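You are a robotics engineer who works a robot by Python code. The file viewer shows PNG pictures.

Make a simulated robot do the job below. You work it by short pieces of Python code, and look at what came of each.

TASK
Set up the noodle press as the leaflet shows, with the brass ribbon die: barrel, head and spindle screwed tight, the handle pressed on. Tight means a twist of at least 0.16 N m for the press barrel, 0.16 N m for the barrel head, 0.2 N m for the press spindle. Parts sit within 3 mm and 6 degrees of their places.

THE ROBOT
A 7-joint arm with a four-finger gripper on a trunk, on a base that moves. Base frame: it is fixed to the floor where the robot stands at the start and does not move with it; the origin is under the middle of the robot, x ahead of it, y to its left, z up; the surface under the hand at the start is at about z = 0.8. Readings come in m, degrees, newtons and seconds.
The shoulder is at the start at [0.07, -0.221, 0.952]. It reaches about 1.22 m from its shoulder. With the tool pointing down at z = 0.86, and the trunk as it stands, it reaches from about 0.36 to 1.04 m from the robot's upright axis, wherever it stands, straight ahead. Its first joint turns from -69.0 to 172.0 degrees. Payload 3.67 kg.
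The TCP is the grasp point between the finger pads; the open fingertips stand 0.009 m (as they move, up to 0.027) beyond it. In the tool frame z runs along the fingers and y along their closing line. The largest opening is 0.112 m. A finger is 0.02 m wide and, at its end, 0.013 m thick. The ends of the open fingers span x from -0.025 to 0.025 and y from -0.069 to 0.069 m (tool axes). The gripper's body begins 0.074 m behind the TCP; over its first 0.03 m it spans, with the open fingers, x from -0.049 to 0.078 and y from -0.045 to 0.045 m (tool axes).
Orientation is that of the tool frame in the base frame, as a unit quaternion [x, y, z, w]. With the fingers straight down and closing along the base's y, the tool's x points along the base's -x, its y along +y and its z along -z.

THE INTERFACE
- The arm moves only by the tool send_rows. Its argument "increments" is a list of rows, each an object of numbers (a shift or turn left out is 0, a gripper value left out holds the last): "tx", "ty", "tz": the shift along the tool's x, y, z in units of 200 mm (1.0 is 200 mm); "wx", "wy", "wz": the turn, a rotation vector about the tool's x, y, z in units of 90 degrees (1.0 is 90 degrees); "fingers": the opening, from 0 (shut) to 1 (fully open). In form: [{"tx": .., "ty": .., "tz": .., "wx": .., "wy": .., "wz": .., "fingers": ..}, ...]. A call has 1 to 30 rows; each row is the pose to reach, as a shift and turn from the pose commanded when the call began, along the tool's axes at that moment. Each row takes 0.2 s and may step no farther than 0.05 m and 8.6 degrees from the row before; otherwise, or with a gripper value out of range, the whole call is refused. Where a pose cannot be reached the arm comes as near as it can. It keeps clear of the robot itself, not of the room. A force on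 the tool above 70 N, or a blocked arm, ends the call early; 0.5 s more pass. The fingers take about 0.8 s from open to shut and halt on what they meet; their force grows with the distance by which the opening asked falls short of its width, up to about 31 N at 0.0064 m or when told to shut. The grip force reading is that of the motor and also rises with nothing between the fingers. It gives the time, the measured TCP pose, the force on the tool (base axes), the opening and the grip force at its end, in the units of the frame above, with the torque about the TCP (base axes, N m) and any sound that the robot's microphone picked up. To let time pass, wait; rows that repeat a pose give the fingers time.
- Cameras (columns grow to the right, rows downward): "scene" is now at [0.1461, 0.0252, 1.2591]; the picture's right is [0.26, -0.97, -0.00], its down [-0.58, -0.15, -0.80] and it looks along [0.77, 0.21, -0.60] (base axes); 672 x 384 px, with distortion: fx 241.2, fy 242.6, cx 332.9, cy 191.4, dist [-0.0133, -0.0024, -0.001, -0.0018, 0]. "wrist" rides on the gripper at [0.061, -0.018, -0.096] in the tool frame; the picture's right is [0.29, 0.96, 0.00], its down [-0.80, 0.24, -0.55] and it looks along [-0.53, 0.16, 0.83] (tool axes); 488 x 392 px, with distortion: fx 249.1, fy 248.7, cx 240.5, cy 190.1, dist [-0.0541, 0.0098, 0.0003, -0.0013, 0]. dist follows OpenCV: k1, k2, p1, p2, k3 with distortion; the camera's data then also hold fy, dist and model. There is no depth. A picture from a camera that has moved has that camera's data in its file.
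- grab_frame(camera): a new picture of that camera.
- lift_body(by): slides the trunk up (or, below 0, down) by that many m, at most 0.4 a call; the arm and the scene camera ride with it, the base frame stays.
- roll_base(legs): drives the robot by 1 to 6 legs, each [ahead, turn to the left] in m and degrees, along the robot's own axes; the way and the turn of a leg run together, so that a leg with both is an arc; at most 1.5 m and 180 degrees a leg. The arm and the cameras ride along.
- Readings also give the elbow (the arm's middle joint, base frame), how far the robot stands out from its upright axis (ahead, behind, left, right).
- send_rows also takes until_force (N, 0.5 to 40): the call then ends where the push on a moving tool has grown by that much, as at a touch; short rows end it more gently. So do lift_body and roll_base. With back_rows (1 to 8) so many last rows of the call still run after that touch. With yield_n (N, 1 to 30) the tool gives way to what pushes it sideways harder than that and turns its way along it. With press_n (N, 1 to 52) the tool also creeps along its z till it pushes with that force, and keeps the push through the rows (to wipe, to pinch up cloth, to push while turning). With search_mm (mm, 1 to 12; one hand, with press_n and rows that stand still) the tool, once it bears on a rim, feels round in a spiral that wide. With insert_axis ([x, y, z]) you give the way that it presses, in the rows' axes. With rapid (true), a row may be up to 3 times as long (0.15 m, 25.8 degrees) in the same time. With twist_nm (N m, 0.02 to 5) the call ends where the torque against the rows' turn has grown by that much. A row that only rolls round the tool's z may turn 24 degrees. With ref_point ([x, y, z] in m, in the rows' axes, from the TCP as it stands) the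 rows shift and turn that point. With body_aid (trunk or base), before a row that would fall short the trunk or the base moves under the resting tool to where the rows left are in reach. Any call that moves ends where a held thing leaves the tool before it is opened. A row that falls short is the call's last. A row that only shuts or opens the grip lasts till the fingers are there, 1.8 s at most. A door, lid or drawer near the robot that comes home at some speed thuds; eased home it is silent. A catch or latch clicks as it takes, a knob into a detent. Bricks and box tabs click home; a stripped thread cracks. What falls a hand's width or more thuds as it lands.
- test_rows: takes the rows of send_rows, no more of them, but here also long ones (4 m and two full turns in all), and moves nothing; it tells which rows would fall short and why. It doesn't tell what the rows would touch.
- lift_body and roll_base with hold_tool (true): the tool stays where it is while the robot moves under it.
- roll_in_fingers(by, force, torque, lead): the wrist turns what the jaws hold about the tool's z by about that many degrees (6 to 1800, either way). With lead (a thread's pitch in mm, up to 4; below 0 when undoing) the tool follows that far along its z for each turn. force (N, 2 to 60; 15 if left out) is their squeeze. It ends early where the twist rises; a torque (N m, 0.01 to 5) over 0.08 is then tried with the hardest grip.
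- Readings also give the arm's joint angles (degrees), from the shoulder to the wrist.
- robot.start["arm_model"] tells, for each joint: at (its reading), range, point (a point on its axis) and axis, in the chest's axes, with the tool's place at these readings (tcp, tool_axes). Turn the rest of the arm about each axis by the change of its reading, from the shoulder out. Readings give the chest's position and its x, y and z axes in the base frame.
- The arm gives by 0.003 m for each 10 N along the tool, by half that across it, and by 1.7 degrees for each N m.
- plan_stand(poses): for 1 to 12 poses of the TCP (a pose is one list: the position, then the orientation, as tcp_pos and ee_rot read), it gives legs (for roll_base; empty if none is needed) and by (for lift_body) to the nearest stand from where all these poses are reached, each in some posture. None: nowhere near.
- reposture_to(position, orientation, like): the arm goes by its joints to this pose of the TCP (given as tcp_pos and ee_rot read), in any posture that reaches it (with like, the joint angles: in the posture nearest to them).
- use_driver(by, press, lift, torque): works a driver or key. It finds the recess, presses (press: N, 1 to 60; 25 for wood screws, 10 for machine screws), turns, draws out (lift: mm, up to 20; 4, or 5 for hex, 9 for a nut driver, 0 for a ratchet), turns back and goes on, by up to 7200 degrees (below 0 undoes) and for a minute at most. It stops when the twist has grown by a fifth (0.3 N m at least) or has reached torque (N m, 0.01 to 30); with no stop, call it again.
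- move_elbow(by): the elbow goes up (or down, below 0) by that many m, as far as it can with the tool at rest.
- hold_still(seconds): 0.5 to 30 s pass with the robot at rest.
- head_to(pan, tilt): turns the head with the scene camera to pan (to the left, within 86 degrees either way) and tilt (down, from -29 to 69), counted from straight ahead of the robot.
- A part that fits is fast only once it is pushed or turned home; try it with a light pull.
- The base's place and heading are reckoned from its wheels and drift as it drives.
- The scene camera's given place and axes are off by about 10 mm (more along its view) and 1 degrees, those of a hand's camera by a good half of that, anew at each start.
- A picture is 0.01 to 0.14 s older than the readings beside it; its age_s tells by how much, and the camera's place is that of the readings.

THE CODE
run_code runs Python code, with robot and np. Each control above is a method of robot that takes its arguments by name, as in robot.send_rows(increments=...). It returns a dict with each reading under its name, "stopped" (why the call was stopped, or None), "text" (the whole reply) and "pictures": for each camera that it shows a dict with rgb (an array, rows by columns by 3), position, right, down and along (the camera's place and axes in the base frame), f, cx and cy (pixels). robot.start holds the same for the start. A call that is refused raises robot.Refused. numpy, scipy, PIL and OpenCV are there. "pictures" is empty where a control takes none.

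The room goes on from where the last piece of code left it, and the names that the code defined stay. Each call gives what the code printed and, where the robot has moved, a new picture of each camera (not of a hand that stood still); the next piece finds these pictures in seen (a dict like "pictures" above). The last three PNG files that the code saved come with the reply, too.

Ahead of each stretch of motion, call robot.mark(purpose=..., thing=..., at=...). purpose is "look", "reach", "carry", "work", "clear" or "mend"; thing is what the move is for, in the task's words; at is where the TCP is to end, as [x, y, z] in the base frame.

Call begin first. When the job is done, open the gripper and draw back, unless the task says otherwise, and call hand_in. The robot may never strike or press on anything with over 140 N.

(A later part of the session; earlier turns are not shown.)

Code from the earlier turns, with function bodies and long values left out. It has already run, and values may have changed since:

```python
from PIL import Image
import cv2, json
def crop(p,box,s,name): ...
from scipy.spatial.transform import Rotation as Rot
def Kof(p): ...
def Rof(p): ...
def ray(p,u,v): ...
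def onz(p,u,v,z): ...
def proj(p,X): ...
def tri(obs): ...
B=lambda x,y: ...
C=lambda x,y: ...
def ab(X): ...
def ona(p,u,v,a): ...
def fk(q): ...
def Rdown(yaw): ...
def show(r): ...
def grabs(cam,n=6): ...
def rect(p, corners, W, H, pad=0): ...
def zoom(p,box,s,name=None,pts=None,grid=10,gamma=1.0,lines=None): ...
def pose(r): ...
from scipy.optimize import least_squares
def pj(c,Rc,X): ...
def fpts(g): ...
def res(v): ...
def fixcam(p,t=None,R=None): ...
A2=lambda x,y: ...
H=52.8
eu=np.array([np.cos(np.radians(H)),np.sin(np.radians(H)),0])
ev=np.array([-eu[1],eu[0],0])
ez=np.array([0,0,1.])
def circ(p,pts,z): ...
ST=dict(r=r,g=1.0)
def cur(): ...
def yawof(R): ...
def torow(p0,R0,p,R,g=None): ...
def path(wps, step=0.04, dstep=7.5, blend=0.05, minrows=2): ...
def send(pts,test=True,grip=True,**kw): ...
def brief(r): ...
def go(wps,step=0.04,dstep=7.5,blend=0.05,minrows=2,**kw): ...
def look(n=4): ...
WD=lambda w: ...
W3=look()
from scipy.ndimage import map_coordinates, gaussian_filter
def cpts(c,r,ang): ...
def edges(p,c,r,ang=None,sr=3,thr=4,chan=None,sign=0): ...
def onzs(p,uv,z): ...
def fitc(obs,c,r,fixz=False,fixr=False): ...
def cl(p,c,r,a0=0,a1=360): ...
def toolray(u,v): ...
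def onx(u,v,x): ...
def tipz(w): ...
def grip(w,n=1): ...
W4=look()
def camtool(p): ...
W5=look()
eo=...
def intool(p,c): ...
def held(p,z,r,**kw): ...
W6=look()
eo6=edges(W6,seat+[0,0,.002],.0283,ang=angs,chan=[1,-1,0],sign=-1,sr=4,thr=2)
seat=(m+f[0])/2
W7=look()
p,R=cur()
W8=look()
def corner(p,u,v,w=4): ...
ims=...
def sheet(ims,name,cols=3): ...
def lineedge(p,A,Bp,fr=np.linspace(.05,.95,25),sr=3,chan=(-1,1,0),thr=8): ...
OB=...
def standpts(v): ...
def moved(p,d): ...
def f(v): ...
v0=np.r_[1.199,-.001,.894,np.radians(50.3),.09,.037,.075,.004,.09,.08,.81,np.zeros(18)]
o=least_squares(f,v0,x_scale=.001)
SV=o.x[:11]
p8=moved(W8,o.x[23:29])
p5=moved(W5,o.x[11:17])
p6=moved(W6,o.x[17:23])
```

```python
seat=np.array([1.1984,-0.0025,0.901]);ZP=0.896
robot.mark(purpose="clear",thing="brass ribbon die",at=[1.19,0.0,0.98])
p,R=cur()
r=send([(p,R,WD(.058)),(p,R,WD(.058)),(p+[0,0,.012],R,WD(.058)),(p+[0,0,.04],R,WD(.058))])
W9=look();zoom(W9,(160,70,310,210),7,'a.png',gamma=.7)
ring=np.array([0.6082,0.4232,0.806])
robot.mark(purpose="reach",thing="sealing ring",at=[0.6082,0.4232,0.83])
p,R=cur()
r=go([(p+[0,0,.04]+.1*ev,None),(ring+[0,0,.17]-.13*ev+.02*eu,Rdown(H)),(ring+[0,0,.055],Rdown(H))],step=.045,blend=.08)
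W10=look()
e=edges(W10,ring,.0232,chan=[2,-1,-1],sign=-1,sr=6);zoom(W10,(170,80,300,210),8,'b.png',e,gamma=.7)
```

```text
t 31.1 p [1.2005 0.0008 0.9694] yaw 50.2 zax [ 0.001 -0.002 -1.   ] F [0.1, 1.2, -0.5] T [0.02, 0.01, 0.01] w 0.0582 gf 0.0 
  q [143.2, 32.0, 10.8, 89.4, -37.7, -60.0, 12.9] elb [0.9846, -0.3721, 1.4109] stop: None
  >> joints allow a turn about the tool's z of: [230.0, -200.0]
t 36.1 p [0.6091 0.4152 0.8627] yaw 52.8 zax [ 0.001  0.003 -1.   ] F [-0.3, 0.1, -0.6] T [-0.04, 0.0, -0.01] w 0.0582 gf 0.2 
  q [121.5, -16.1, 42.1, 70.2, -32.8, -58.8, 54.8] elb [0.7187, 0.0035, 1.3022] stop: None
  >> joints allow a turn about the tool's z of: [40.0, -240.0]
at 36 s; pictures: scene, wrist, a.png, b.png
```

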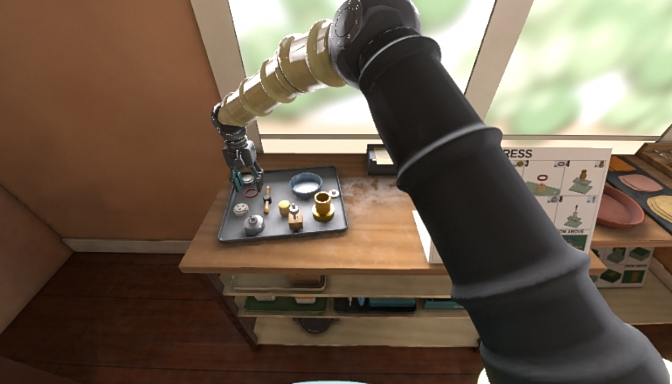

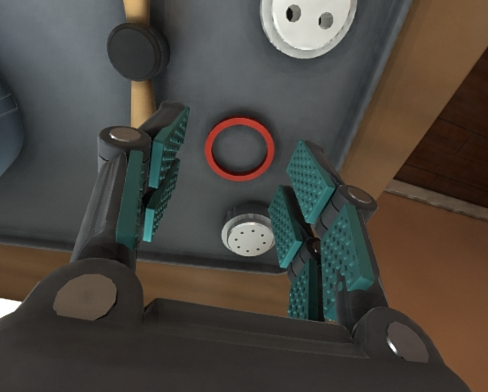

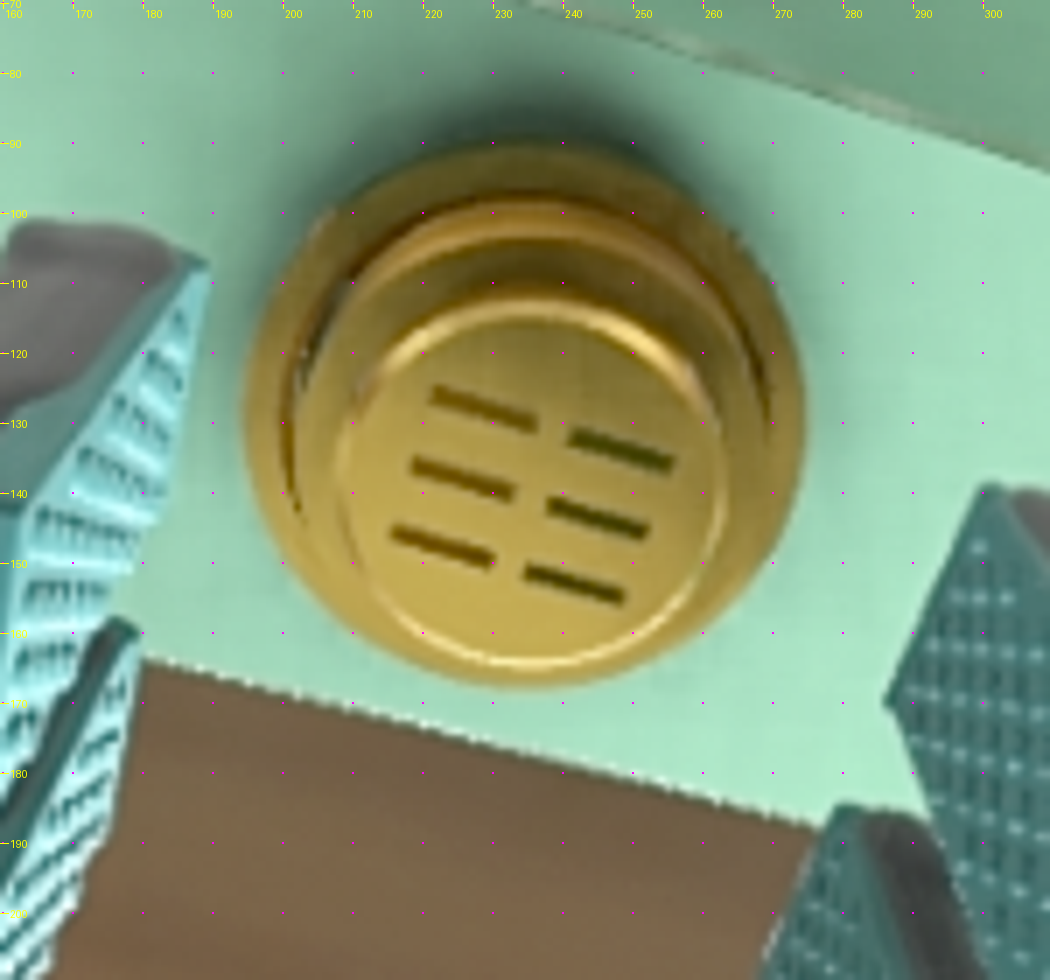

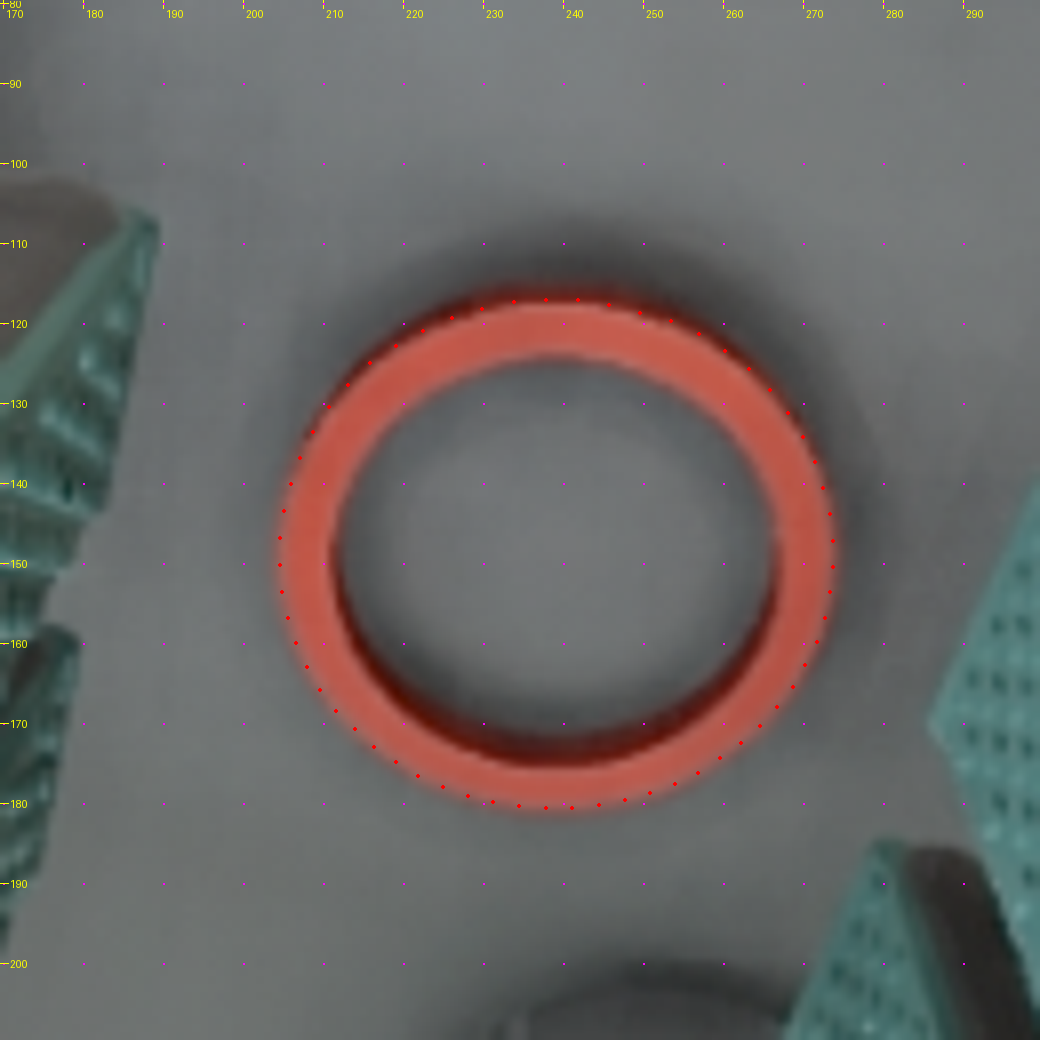

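```python
ST['pc'],Rm=pose(ST['r']);ST['Rc']=Rdown(53.0)
def cur(): return ST['pc'].copy(),ST['Rc']
def upd(r,pt=None,Rt=None,dist=0):
    pm,Rm=pose(r);ST['r']=r
    if pt is None or Rt is None: ST['pc']=pm;ST['Rc']=Rm if Rt is None else Rt*Rot.from_rotvec(.25*(Rt.inv()*Rm).as_rotvec());return
    k=.85 if dist>.12 else .4
    if np.linalg.norm(pm-pt)>.004:k=1
    d=(Rt.inv()*Rm).as_rotvec()
    ST['pc']=pt+k*(pm-pt);ST['Rc']=Rt*Rot.from_rotvec((1 if np.linalg.norm(d)>.025 else .25)*d)
def send(pts,test=True,grip=True,**kw):
    p0,R0=cur();rows=[torow(p0,R0,p,R,g if (grip and any(abs(q[2]-ST['g'])>1e-6 for q in pts)) else None) for p,R,g in pts]
    if test and len(rows)>5:
        t=robot.test_rows(increments=rows)['text']
        if test=='only': print(len(rows),t);return
        if 'every row is in reach' not in t: print('NOT SENT',t);raise Exception('reach')
    r=robot.send_rows(increments=rows,**kw)
    if grip: ST['g']=pts[-1][2]
    if r['stopped'] or 'press_n' in kw or 'yield_n' in kw:
        upd(r,None,pts[-1][1] if (R0.inv()*pts[-1][1]).magnitude()<.02 else None)
    else: upd(r,pts[-1][0],pts[-1][1],np.linalg.norm(pts[-1][0]-p0))
    brief(r);return r
def grip(w,n=1):
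    r=robot.send_rows(increments=[dict(fingers=float(WD(w)))]*n);upd(r,*cur());ST['g']=WD(w);brief(r);return r
W10=fixcam(W10,*cur())
o=[(p,edges(p,ring,.0232,chan=[2,-1,-1],sign=-1,sr=5)) for p in(W3,W4)]+[(W10,e)]
print(fitc(o,ring,.0232));
for rr in(.0228,.023,.0235):print(fitc([(W10,e)],ring,rr,fixr=True))
```

```text
(array([0.6081, 0.4229, 0.8059]), np.float64(0.02328993157943186), 0.35)
(array([0.6077, 0.4209, 0.8095]), np.float64(0.0228), 0.07)
(array([0.6079, 0.4215, 0.8082]), np.float64(0.023), 0.07)
(array([0.6084, 0.4229, 0.8049]), np.float64(0.0235), 0.07)
at 36 s; pictures: none, as the robot has not moved
```

```python
ring=np.array([0.6081,0.4222,0.807]);R=Rdown(H)
r=go([(np.r_[ring[:2],0.842],R,WD(.054)),(np.r_[ring[:2],0.825],R,WD(.054))],step=.005,blend=.004,until_force=3)
W11=look();e=edges(W11,ring,.0232,chan=[2,-1,-1],sign=-1,sr=6)
f=fitc([(W11,e)],ring,.023,fixr=True);print(f,intool(W11,f[0]))
zoom(W11,(170,95,310,220),8,'a.png',e,gamma=.7)
```

```text
t 38.5 p [0.608  0.4261 0.8311] yaw 52.9 zax [ 0.  0. -1.] F [0.7, -0.1, 1.6] T [-0.01, 0.01, -0.03] w 0.054 gf 0.1 
  q [118.5, -17.4, 41.2, 68.0, -33.7, -58.1, 54.8] elb [0.7171, 0.0154, 1.2819] stop: stopped in row 9: the force on the tool changed by as much as was asked; the commanded pose now lies on the row's line, as far along as the tool got
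  >> joints allow a turn about the tool's z of: [40.0, -240.0]
  >> stopped in row 9: the force on the tool changed by as much as was asked; the commanded pose now lies on the row's line, as far along as the tool got
(array([0.6094, 0.4235, 0.8075]), np.float64(0.023), 0.06) [ 0.0012 -0.0027  0.0236]
at 38 s; pictures: scene, wrist, a.png
```

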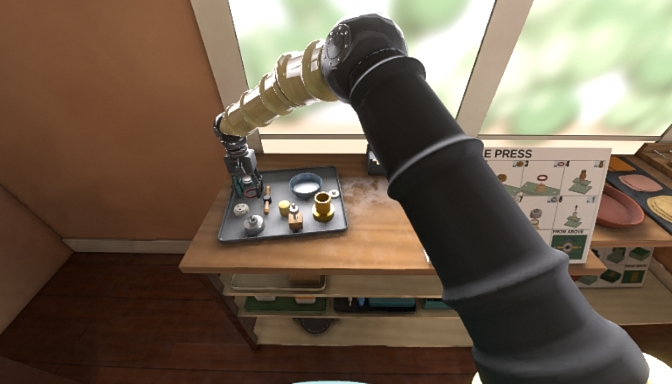

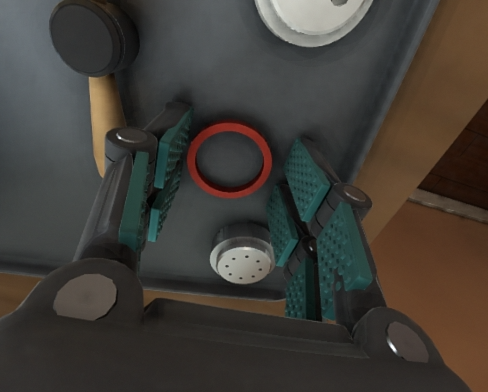

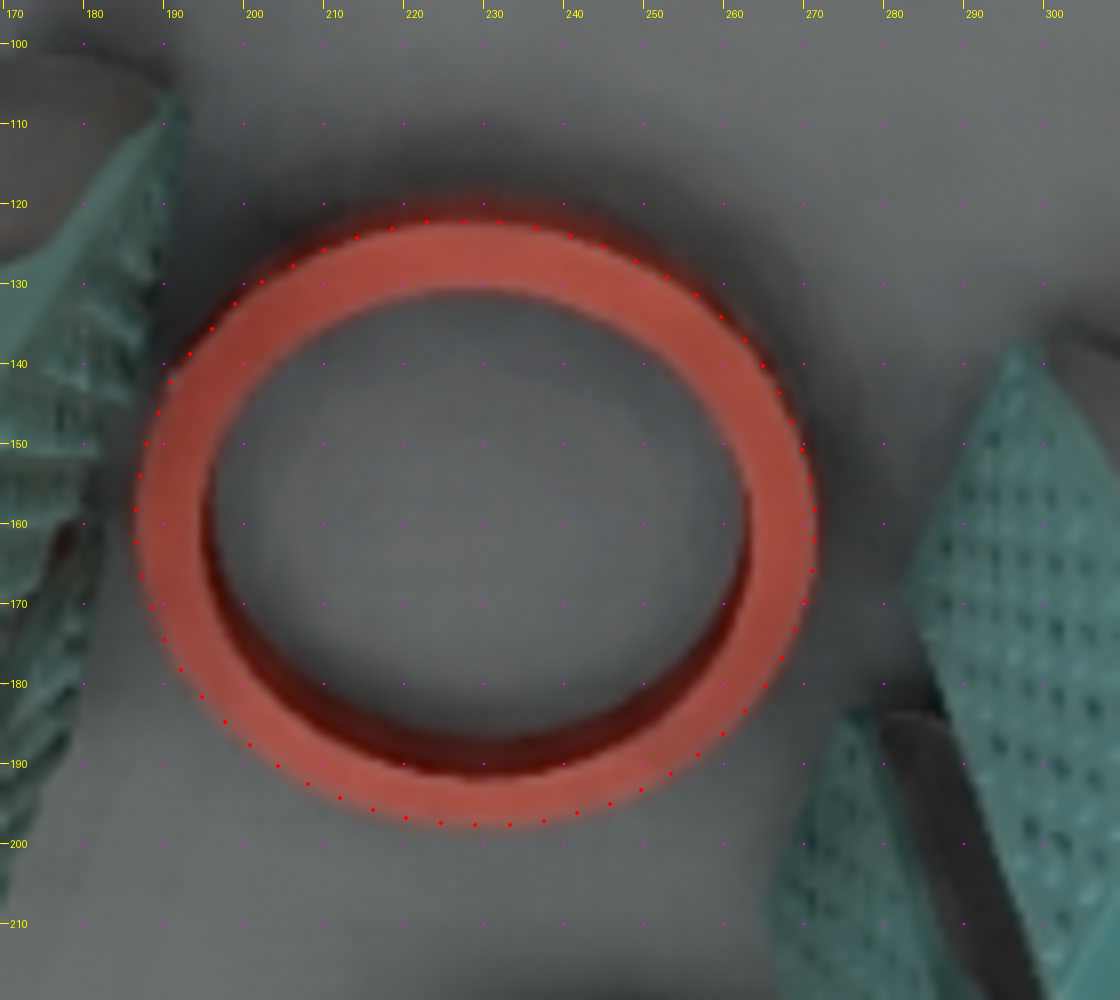

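```python
p,R=cur();p1=p+[0,0,.001]+R.apply([.0005,-.0015,0])
r=send([(p1,R,WD(.054)),(p1,R,WD(.040)),(p1,R,WD(.040)),(p1,R,WD(.040))])
W12=look();h=held(W12,.0236,.023,chan=[2,-1,-1],sign=-1,sr=6);print(h[:3])
zoom(W12,(170,95,310,220),8,'a.png',h[3],gamma=.7)
```

```text
t 39.5 p [0.6089 0.4234 0.8331] yaw 52.9 zax [ 0.  0. -1.] F [0.0, 0.1, 0.1] T [0.0, 0.04, -0.02] w 0.044 gf 15.9 
  q [118.8, -17.3, 41.2, 68.3, -33.7, -57.9, 54.9] elb [0.7153, 0.0175, 1.2851] stop: None
  >> mean force: [0.26, -0.16, 0.41]
  >> joints allow a turn about the tool's z of: [40.0, -240.0]
(array([0.0004, 0.0002, 0.0236]), np.float64(0.022982898800456248), 0.19)
at 40 s; pictures: scene, wrist, a.png
```

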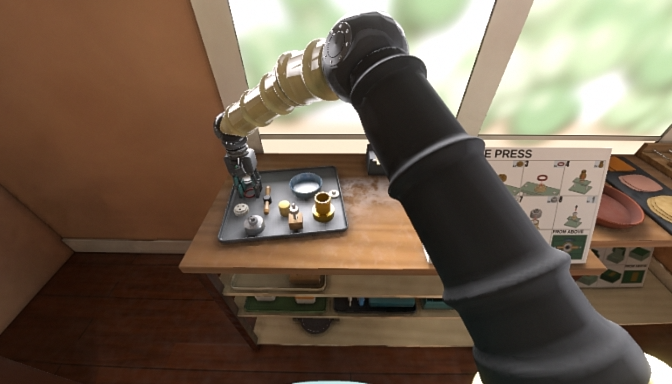

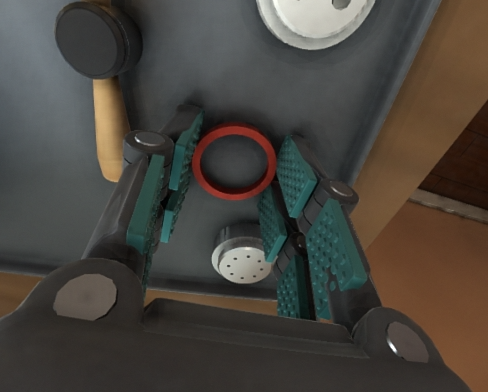

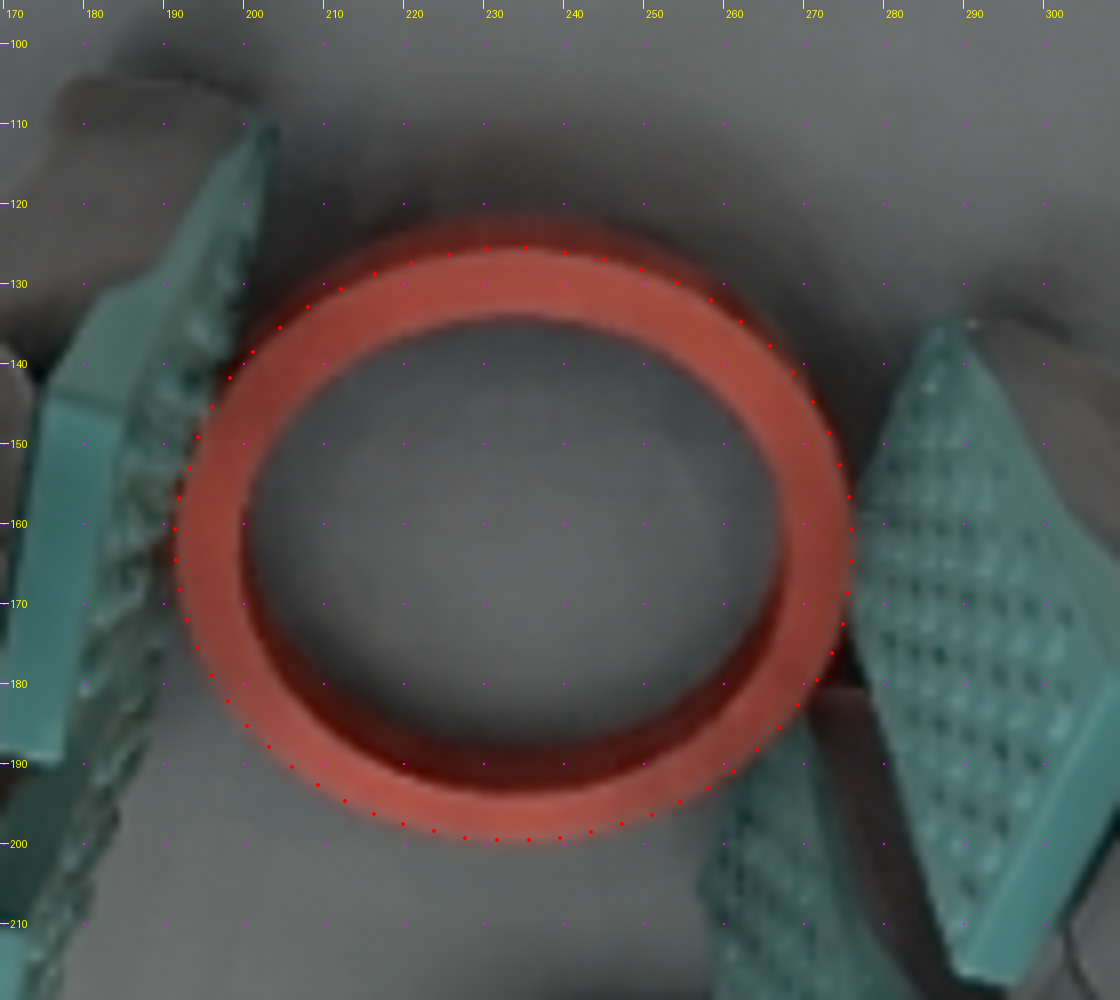

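```python
robot.mark(purpose="carry",thing="sealing ring",at=[1.198,-0.002,0.938])
p,R=cur();Rs=Rdown(52.8)
r=go([(p+[0,0,.08],None),(p+[0,0,.16]-.18*ev+.02*eu,None),(np.r_[seat[:2],1.0]+.08*ev,Rs),(np.r_[seat[:2],0.96],Rs)],step=.045,blend=.06)
W13=look();h=held(W13,.0236,.023,chan=[2,-2,0],sign=-1,sr=4);print(h[:3])
zoom(W13,(170,85,310,220),8,'a.png',h[3],gamma=.7,lines=[cl(W13,np.r_[seat[:2],.9145],.017)])
```

```text
t 44.9 p [ 1.1949 -0.0031  0.961 ] yaw 52.9 zax [ 0.  0. -1.] F [0.0, 0.1, -0.8] T [0.0, -0.02, 0.03] w 0.044 gf 16.4 
  q [140.6, 39.8, 20.8, 90.7, -49.5, -64.9, 17.9] elb [1.0239, -0.4122, 1.3644] stop: None
  >> joints allow a turn about the tool's z of: [230.0, -200.0]
(array([0.0004, 0.0002, 0.0236]), np.float64(0.022971741519569412), 0.19)
at 45 s; pictures: scene, wrist, a.png
```

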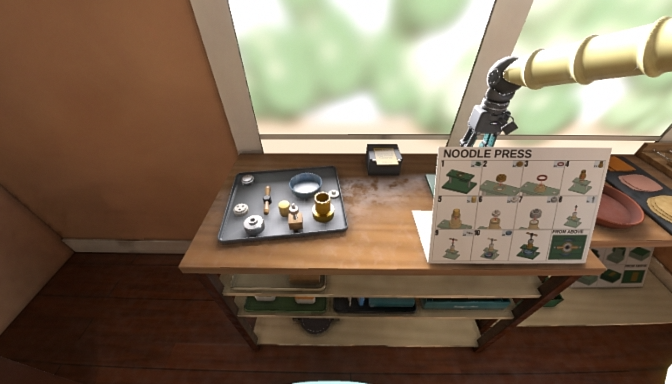

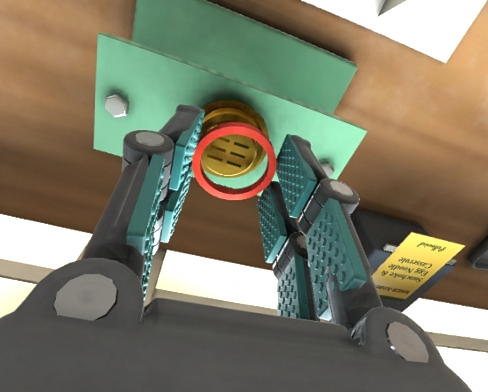

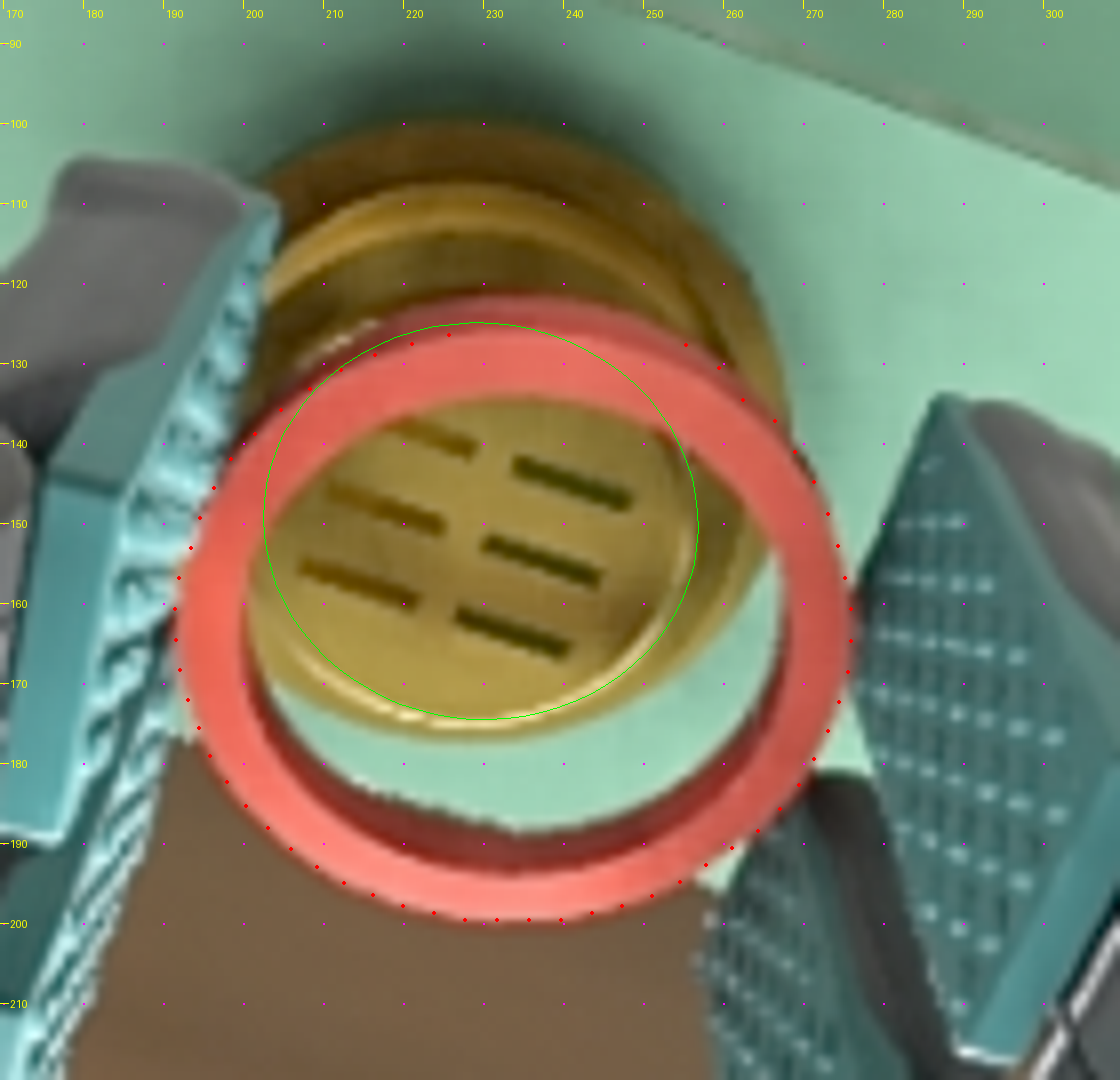

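```python
def standedges(p,SVv):
    sp=standpts(SVv);E=[]
    for a,b,fr in [('nr','nl',np.linspace(.03,.97,40)),('nr','fr',np.linspace(.08,.92,14)),('nl','fl',np.linspace(.08,.92,14)),('fr','fl',np.linspace(.02,.98,40))]:
        im=p['rgb'].astype(float);s=np.arange(-6,6.01,.1);pts=[]
        cen=proj(p,SVv[:3])[0]
        for f in fr:
            x,y=proj(p,[sp[a]+f*(sp[b]-sp[a]),sp[a]+(f+.01)*(sp[b]-sp[a])]);t=(y-x)/np.linalg.norm(y-x);n=np.array([t[1],-t[0]]);n*=np.sign(n@(x-cen))
            if not(8<x[0]<479 and 8<x[1]<383):continue
            sm=lambda ss:np.array([np.mean([map_coordinates(im[...,k],[x[1]+ss*n[1]+j*t[1],x[0]+ss*n[0]+j*t[0]],order=1) for j in(-1,0,1)],0) for k in range(3)])
            i=sm(s-.7);o=sm(s+.7);g=i[1]-o[1];k=g.argmax();ins=sm(s[k:k+1]-3)[:,0];out=sm(s[k:k+1]+3)[:,0]
            if g[k]>10 and 0<k<len(s)-1 and ins[1]>ins[0]*1.15 and ins[1]>ins[2]*1.08 and ins[0]>.55*ins[1] and ((a,b)==('nr','nl') or out[0]>out[2]*1.35): pts.append(x+n*s[k])
        E.append((a,b,np.array(pts)))
    return E
def edgeres(p,SVv,E):
    sp=standpts(SVv);o=[]
    for a,b,pts in E:
        if len(pts)==0: continue
        X=onzs(p,pts,SVv[2]);d=sp[b]-sp[a];n=np.cross(d,ez);n/=np.linalg.norm(n);o.append((X-sp[a])@n/np.linalg.norm(X-p['position'],axis=1)*250)
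    return np.concatenate(o)
def standfix(p,verbose=True):
    E=standedges(p,SV)
    o=least_squares(lambda d:np.r_[edgeres(moved(p,d),SV,E)/.6,d[:3]/.003,d[3:]/.002],np.zeros(6),loss='soft_l1',x_scale=.001)
    if verbose:print('standfix',o.x[:3]*1000,np.degrees(o.x[3:]),[len(e[2]) for e in E],np.median(abs(o.fun))*.6)
    q=moved(p,o.x);q['E']=E;return q
Ws=[W5,W6,W7,W8,W9,W13];Es=[standedges(p,SV) for p in Ws]
def f(v):
    s=SV.copy();s[:6]=v[:6];o=[]
    for i,(p,E) in enumerate(zip(Ws,Es)):
        d=v[6+6*i:12+6*i];o+=[edgeres(moved(p,d),s,E)/.6,d[:3]/.001,d[3:]/.002]
    return np.concatenate(o)
o=least_squares(f,np.r_[SV[:6],np.zeros(36)],loss='soft_l1',x_scale=.001);SV[:6]=o.x[:6];print(SV[:6],np.degrees(SV[3]));print(o.x[6:].reshape(6,6)*1000)
F=[standfix(p) for p in Ws]
print('die top',tri([(F[3],233.8,172.5),(F[4],234.7,140.8),(F[5],227.4,151.5)]))
print('in hand',F[3]['t']+F[3]['R'].apply([.001,.0001,.0155]))
print('seat',fitc([(F[0],eo),(F[1],eo6)],seat,.028))
zoom(W13,(60,0,400,230),4,'a.png',np.concatenate([e[2] for e in F[5]['E'] if len(e[2])]))
```

```text
[ 1.1991 -0.0017  0.8939  0.8782  0.09    0.0379] 50.319488754641114
[[ 0.9386 -0.8093  0.5531 -0.7837 -0.6373 -0.0086]
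 [-0.378  -0.1686 -0.3178 -0.0344  0.1116 -2.1305]
 [ 0.3992 -0.0913  0.246  -1.0075 -1.371   1.6083]
 [ 0.4758  1.8985 -0.2525 -0.8093  0.1664 -0.1629]
 [-0.3649 -0.7478 -1.0019 -0.8532  0.6489 -0.3077]
 [-1.2818  0.7507  0.6292  0.4285 -0.3795  0.8765]]
standfix [ 0.9934 -0.8441  0.5581] [-0.022  -0.0142  0.0036] [19, 8, 14, 13] 0.08172775560463671
standfix [-0.3859 -0.1625 -0.3192] [-0.0039  0.0074 -0.1219] [31, 14, 9, 5] 0.09746873455864594
standfix [ 0.4165 -0.0987  0.2312] [-0.0504 -0.0696  0.0841] [29, 14, 9, 16] 0.09631624852073571
standfix [ 0.4788  1.9007 -0.2675] [-0.0476  0.0077 -0.0027] [28, 14, 9, 16] 0.08749380907307949
standfix [-0.3613 -0.7606 -1.03  ] [-0.0353  0.0308 -0.0052] [39, 12, 10, 17] 0.11205279829914722
standfix [-1.3218  0.76    0.6451] [ 0.0102 -0.0336  0.0514] [36, 14, 8, 12] 0.10018111774571384
die top (array([ 1.1974, -0.0045,  0.9211]), [0.0001, 0.0002, 0.0002])
in hand [ 1.1991 -0.0008  0.9143]
seat (array([ 1.1992, -0.002 ,  0.8994]), np.float64(0.02798624285914763), 0.08)
at 45 s; pictures: a.png
```

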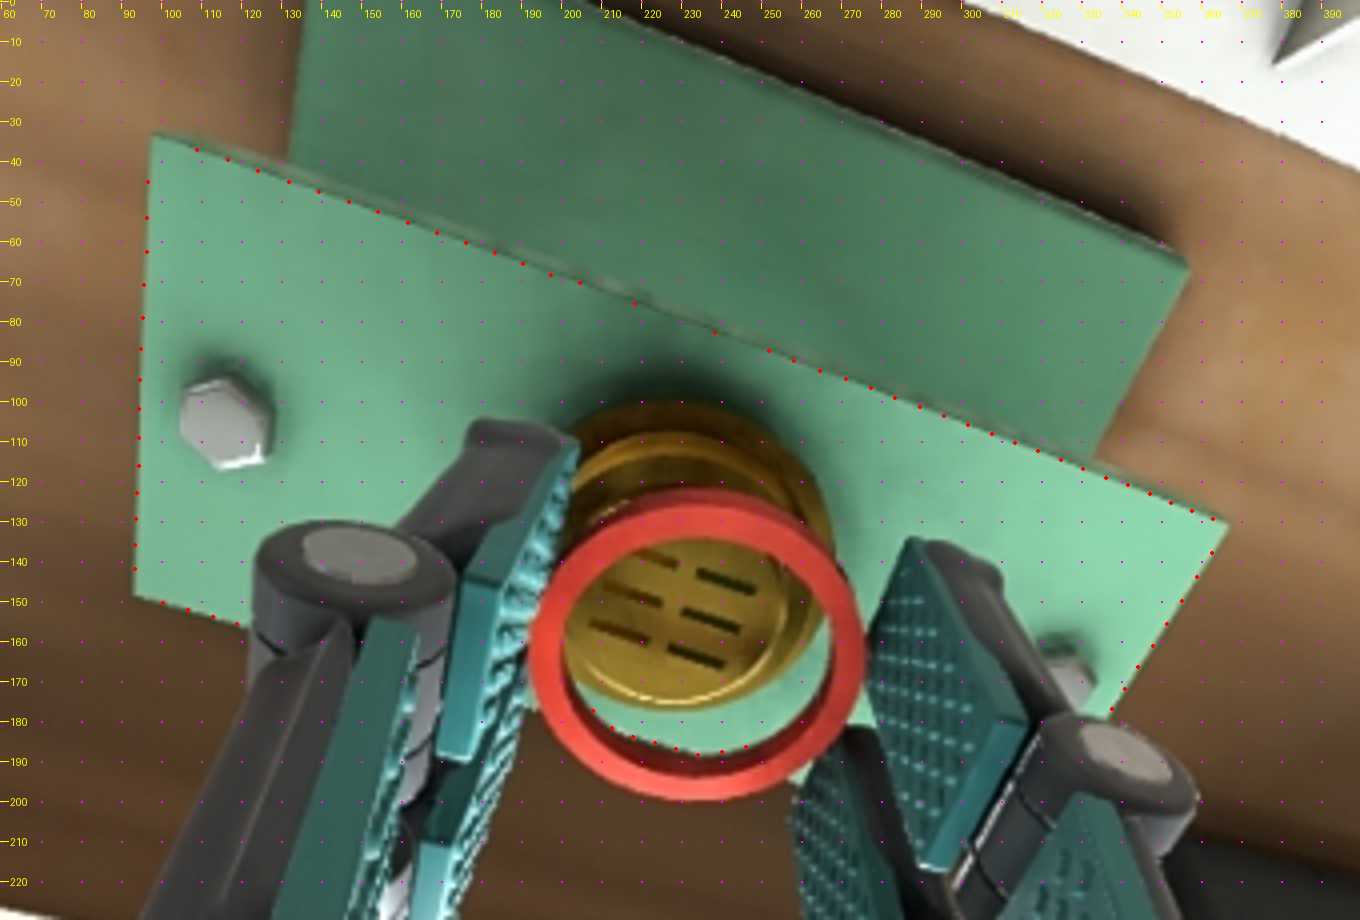

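```python
AX=np.array([1.1991,-0.0018,0])
def onaxis(p,u,v,A=None):
    A=AX if A is None else A
    o,d=ray(p,u,v);s=((A-o)[:2]@d[:2])/(d[:2]@d[:2]);return o+s*d
print(onaxis(F[4],234.7,140.8),onaxis(F[5],227.4,151.5),onaxis(F[3],233.8,172.5))
def adopt(q): ST['pc']=q['t'].copy()
adopt(F[5]);print(cur()[0])
R=cur()[1];R=Rdown(yawof(R))
tg=AX-R.apply([.0004,.0002,0])
r=go([(tg+[0,0,.950],R),(tg+[0,0,.931],R)],step=.005,blend=.003,until_force=4)
W14=standfix(look());print(W14['t'],intool(W14,AX+[0,0,.913]))
zoom(W14,(170,95,310,220),8,'a.png',gamma=.7)
```

```text
[ 1.1989 -0.0017  0.9139] [ 1.1988 -0.0016  0.9142] [ 1.1987 -0.0016  0.9158]
[ 1.1941 -0.0023  0.9615]
t 46.7 p [ 1.201  -0.0025  0.9443] yaw 52.9 zax [ 0.  0. -1.] F [0.4, -0.6, -1.1] T [0.0, 0.01, 0.04] w 0.044 gf 16.2 
  q [139.0, 40.1, 21.0, 90.1, -50.1, -63.9, 17.7] elb [1.0268, -0.4096, 1.3541] stop: stopped in row 7: the force on the tool changed by as much as was asked; the commanded pose now lies on the row's line, as far along as the tool got
  >> joints allow a turn about the tool's z of: [230.0, -200.0]
  >> stopped in row 7: the force on the tool changed by as much as was asked; the commanded pose now lies on the row's line, as far along as the tool got
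standfix [ 0.1971  0.8176 -0.8118] [-0.0331 -0.037   0.068 ] [32, 14, 8, 6] 0.09500692911294899
[ 1.2012 -0.0017  0.9435] [0.0014 0.0016 0.0305]
at 47 s; pictures: scene, wrist, a.png
```

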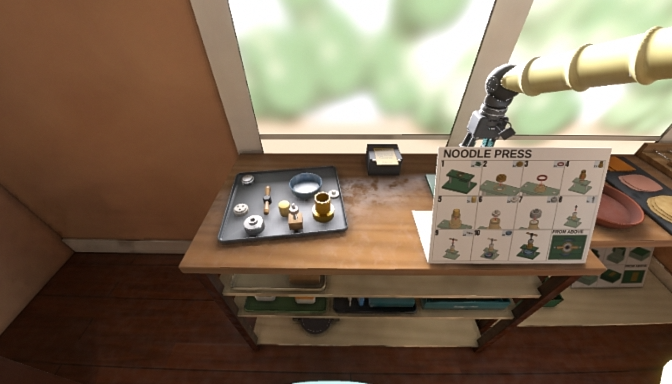

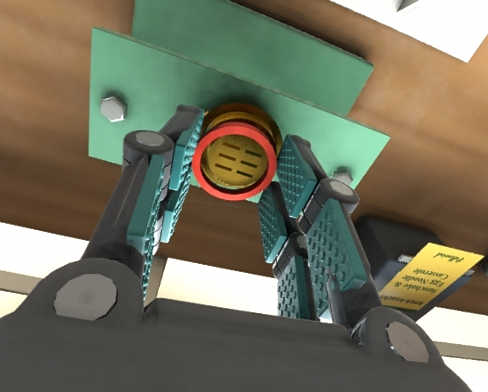

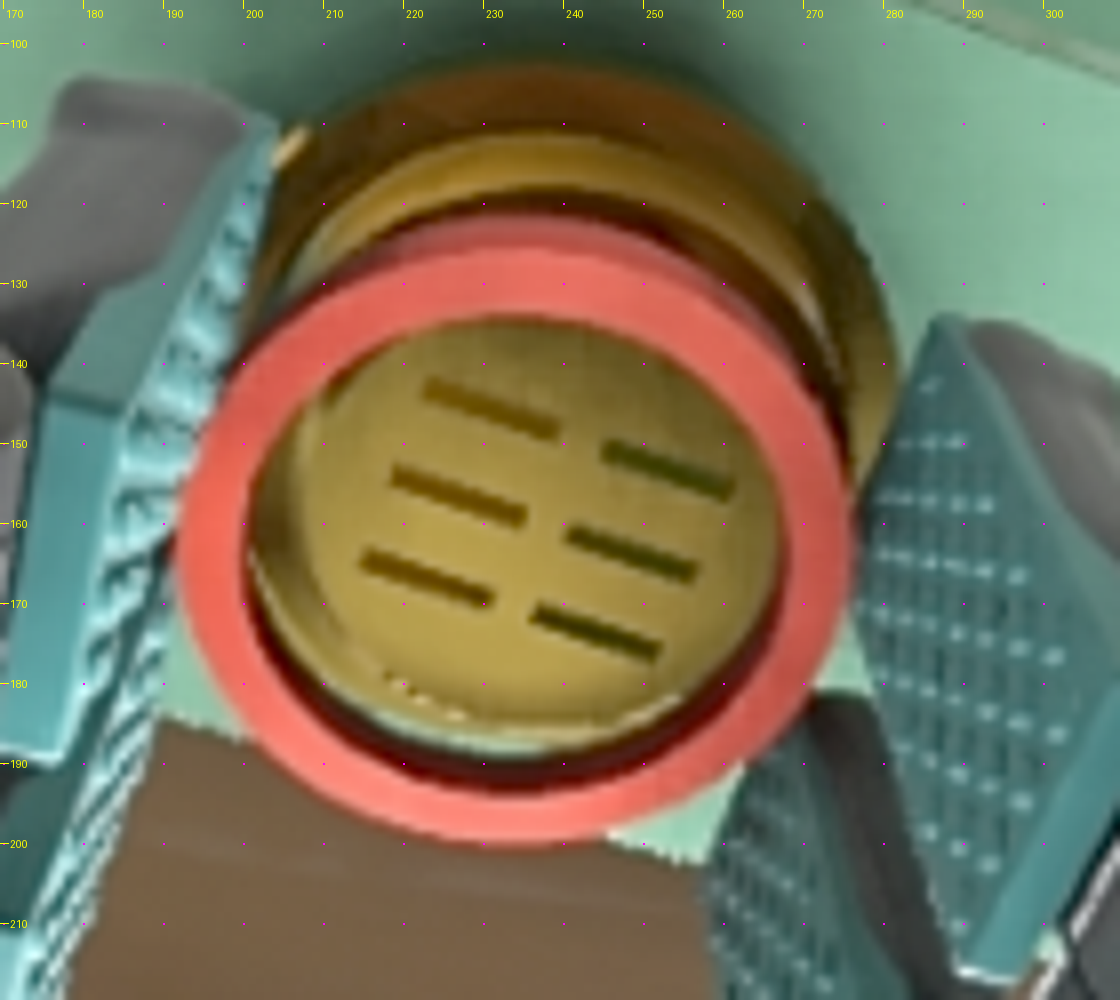

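```python
adopt(W14);p,R=cur();g=ST['g']
tg=AX-R.apply([.0004,.0002,0])
r=send([(tg+[0,0,z],R,g) for z in(.9445,.9435,.941,.938,.935,.932,.930)],until_force=5)
W15=standfix(look());print(W15['t'],intool(W15,AX+[0,0,.914]))
zoom(W15,(170,95,310,220),8,'a.png',gamma=.7)
```

```text
t 48.4 p [ 1.1993 -0.0006  0.9377] yaw 52.9 zax [ 0.  0. -1.] F [0.0, 0.2, 0.3] T [-0.01, -0.01, 0.0] w 0.044 gf 15.9 
  q [138.7, 39.9, 20.7, 90.3, -50.0, -63.2, 17.8] elb [1.029, -0.4052, 1.3581] stop: stopped in row 6: the force on the tool changed by as much as was asked; the commanded pose now lies on the row's line, as far along as the tool got
  >> joints allow a turn about the tool's z of: [230.0, -200.0]
  >> stopped in row 6: the force on the tool changed by as much as was asked; the commanded pose now lies on the row's line, as far along as the tool got
standfix [-0.1615 -0.1222 -0.3483] [-0.0462 -0.0206  0.0549] [30, 14, 8, 11] 0.06966996972592421
[ 1.1991 -0.0007  0.9374] [ 0.0009 -0.0006  0.0234]
at 48 s; pictures: scene, wrist, a.png
```

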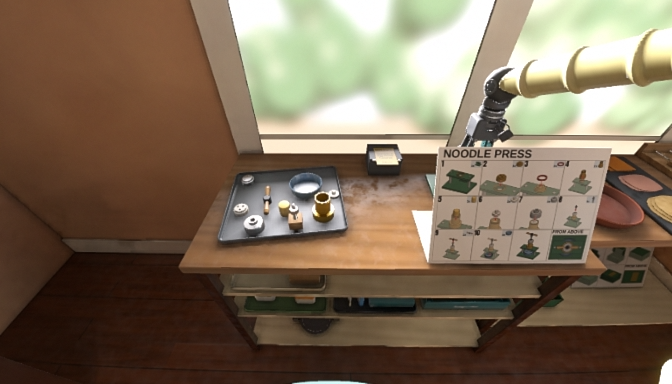

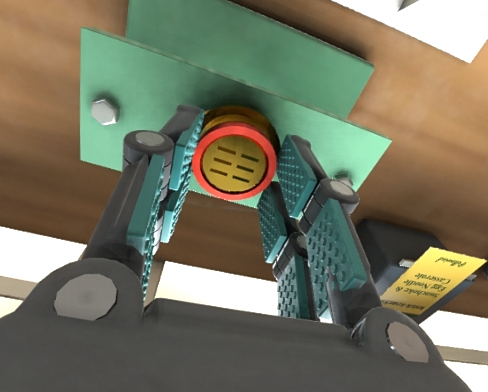

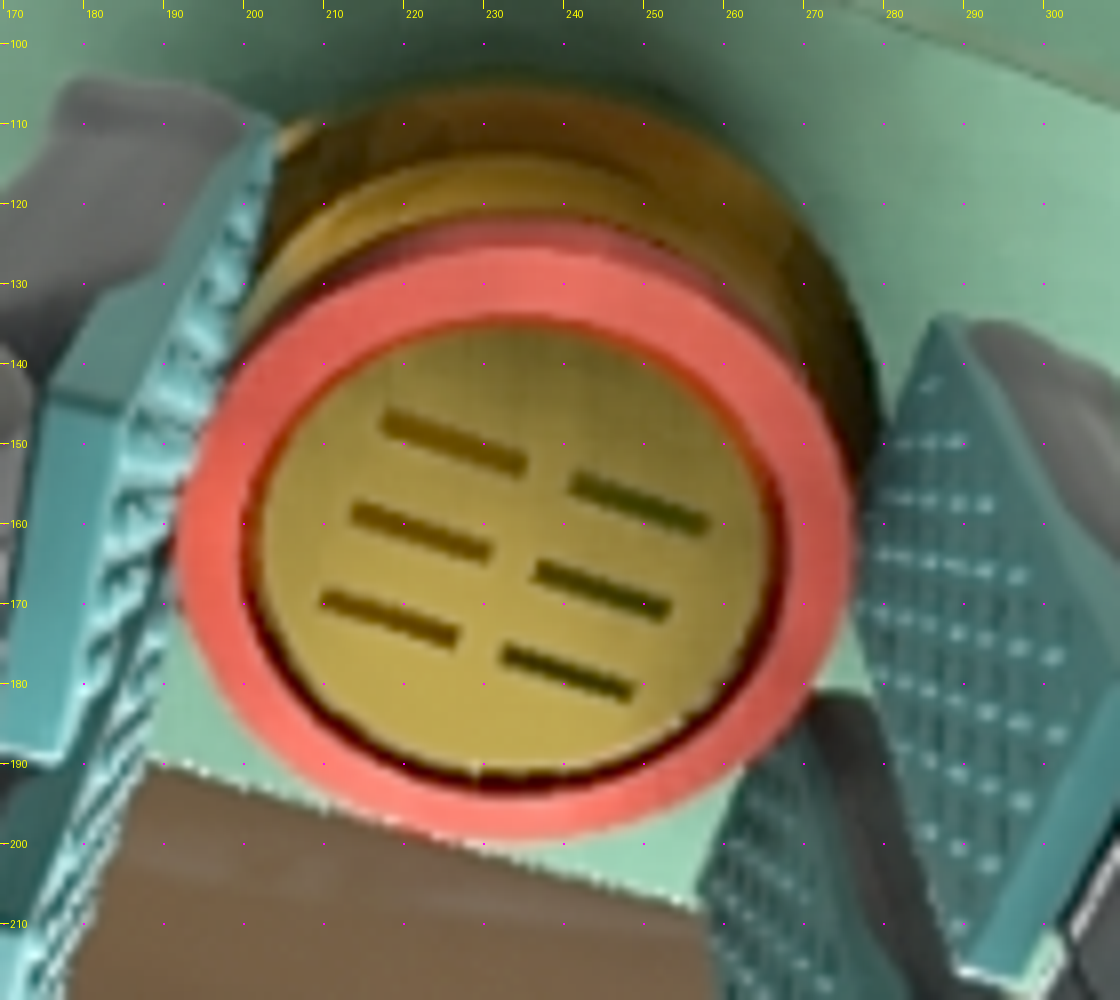

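```python
adopt(W15);p,R=cur()
robot.mark(purpose="clear",thing="sealing ring",at=[1.199,-0.001,0.975])
r=send([(p,R,WD(.062)),(p,R,WD(.062)),(p+[0,0,.012],R,WD(.062)),(p+[0,0,.04],R,WD(.062))])
W16=look();zoom(W16,(160,70,310,210),7,'a.png',gamma=.7)
barrel=np.array([0.7505,0.1896,0.877])
robot.mark(purpose="reach",thing="press barrel",at=[0.7505,0.1896,0.875])
p,R=cur()
r=go([(p+[0,0,.03]+.25*ev,None),(barrel+[0,0,.11]-.03*ev,Rdown(H)),(barrel+[0,0,.05],Rdown(H))],step=.045,blend=.08)
W17=look()
zoom(W17,(150,60,320,220),7,'b.png',gamma=.7,lines=[cl(W17,barrel,.019)])
```

```text
t 49.9 p [ 1.2022 -0.0025  0.9758] yaw 52.9 zax [ 0.  0. -1.] F [0.1, 1.0, 0.3] T [0.03, 0.05, -0.02] w 0.0627 gf 0.0 
  q [141.3, 39.6, 20.5, 89.3, -48.5, -66.1, 16.6] elb [1.0163, -0.4134, 1.3731] stop: None
  >> joints allow a turn about the tool's z of: [230.0, -200.0]
t 53.3 p [0.7484 0.1886 0.9255] yaw 52.9 zax [ 0.  0. -1.] F [-0.6, 0.6, 0.3] T [-0.01, 0.02, 0.02] w 0.0627 gf 0.1 
  q [139.3, 6.2, 37.1, 106.6, -38.0, -48.2, 54.2] elb [0.8359, -0.1759, 1.4458] stop: None
  >> joints allow a turn about the tool's z of: [110.0, -250.0]
at 53 s; pictures: scene, wrist, a.png, b.png
```

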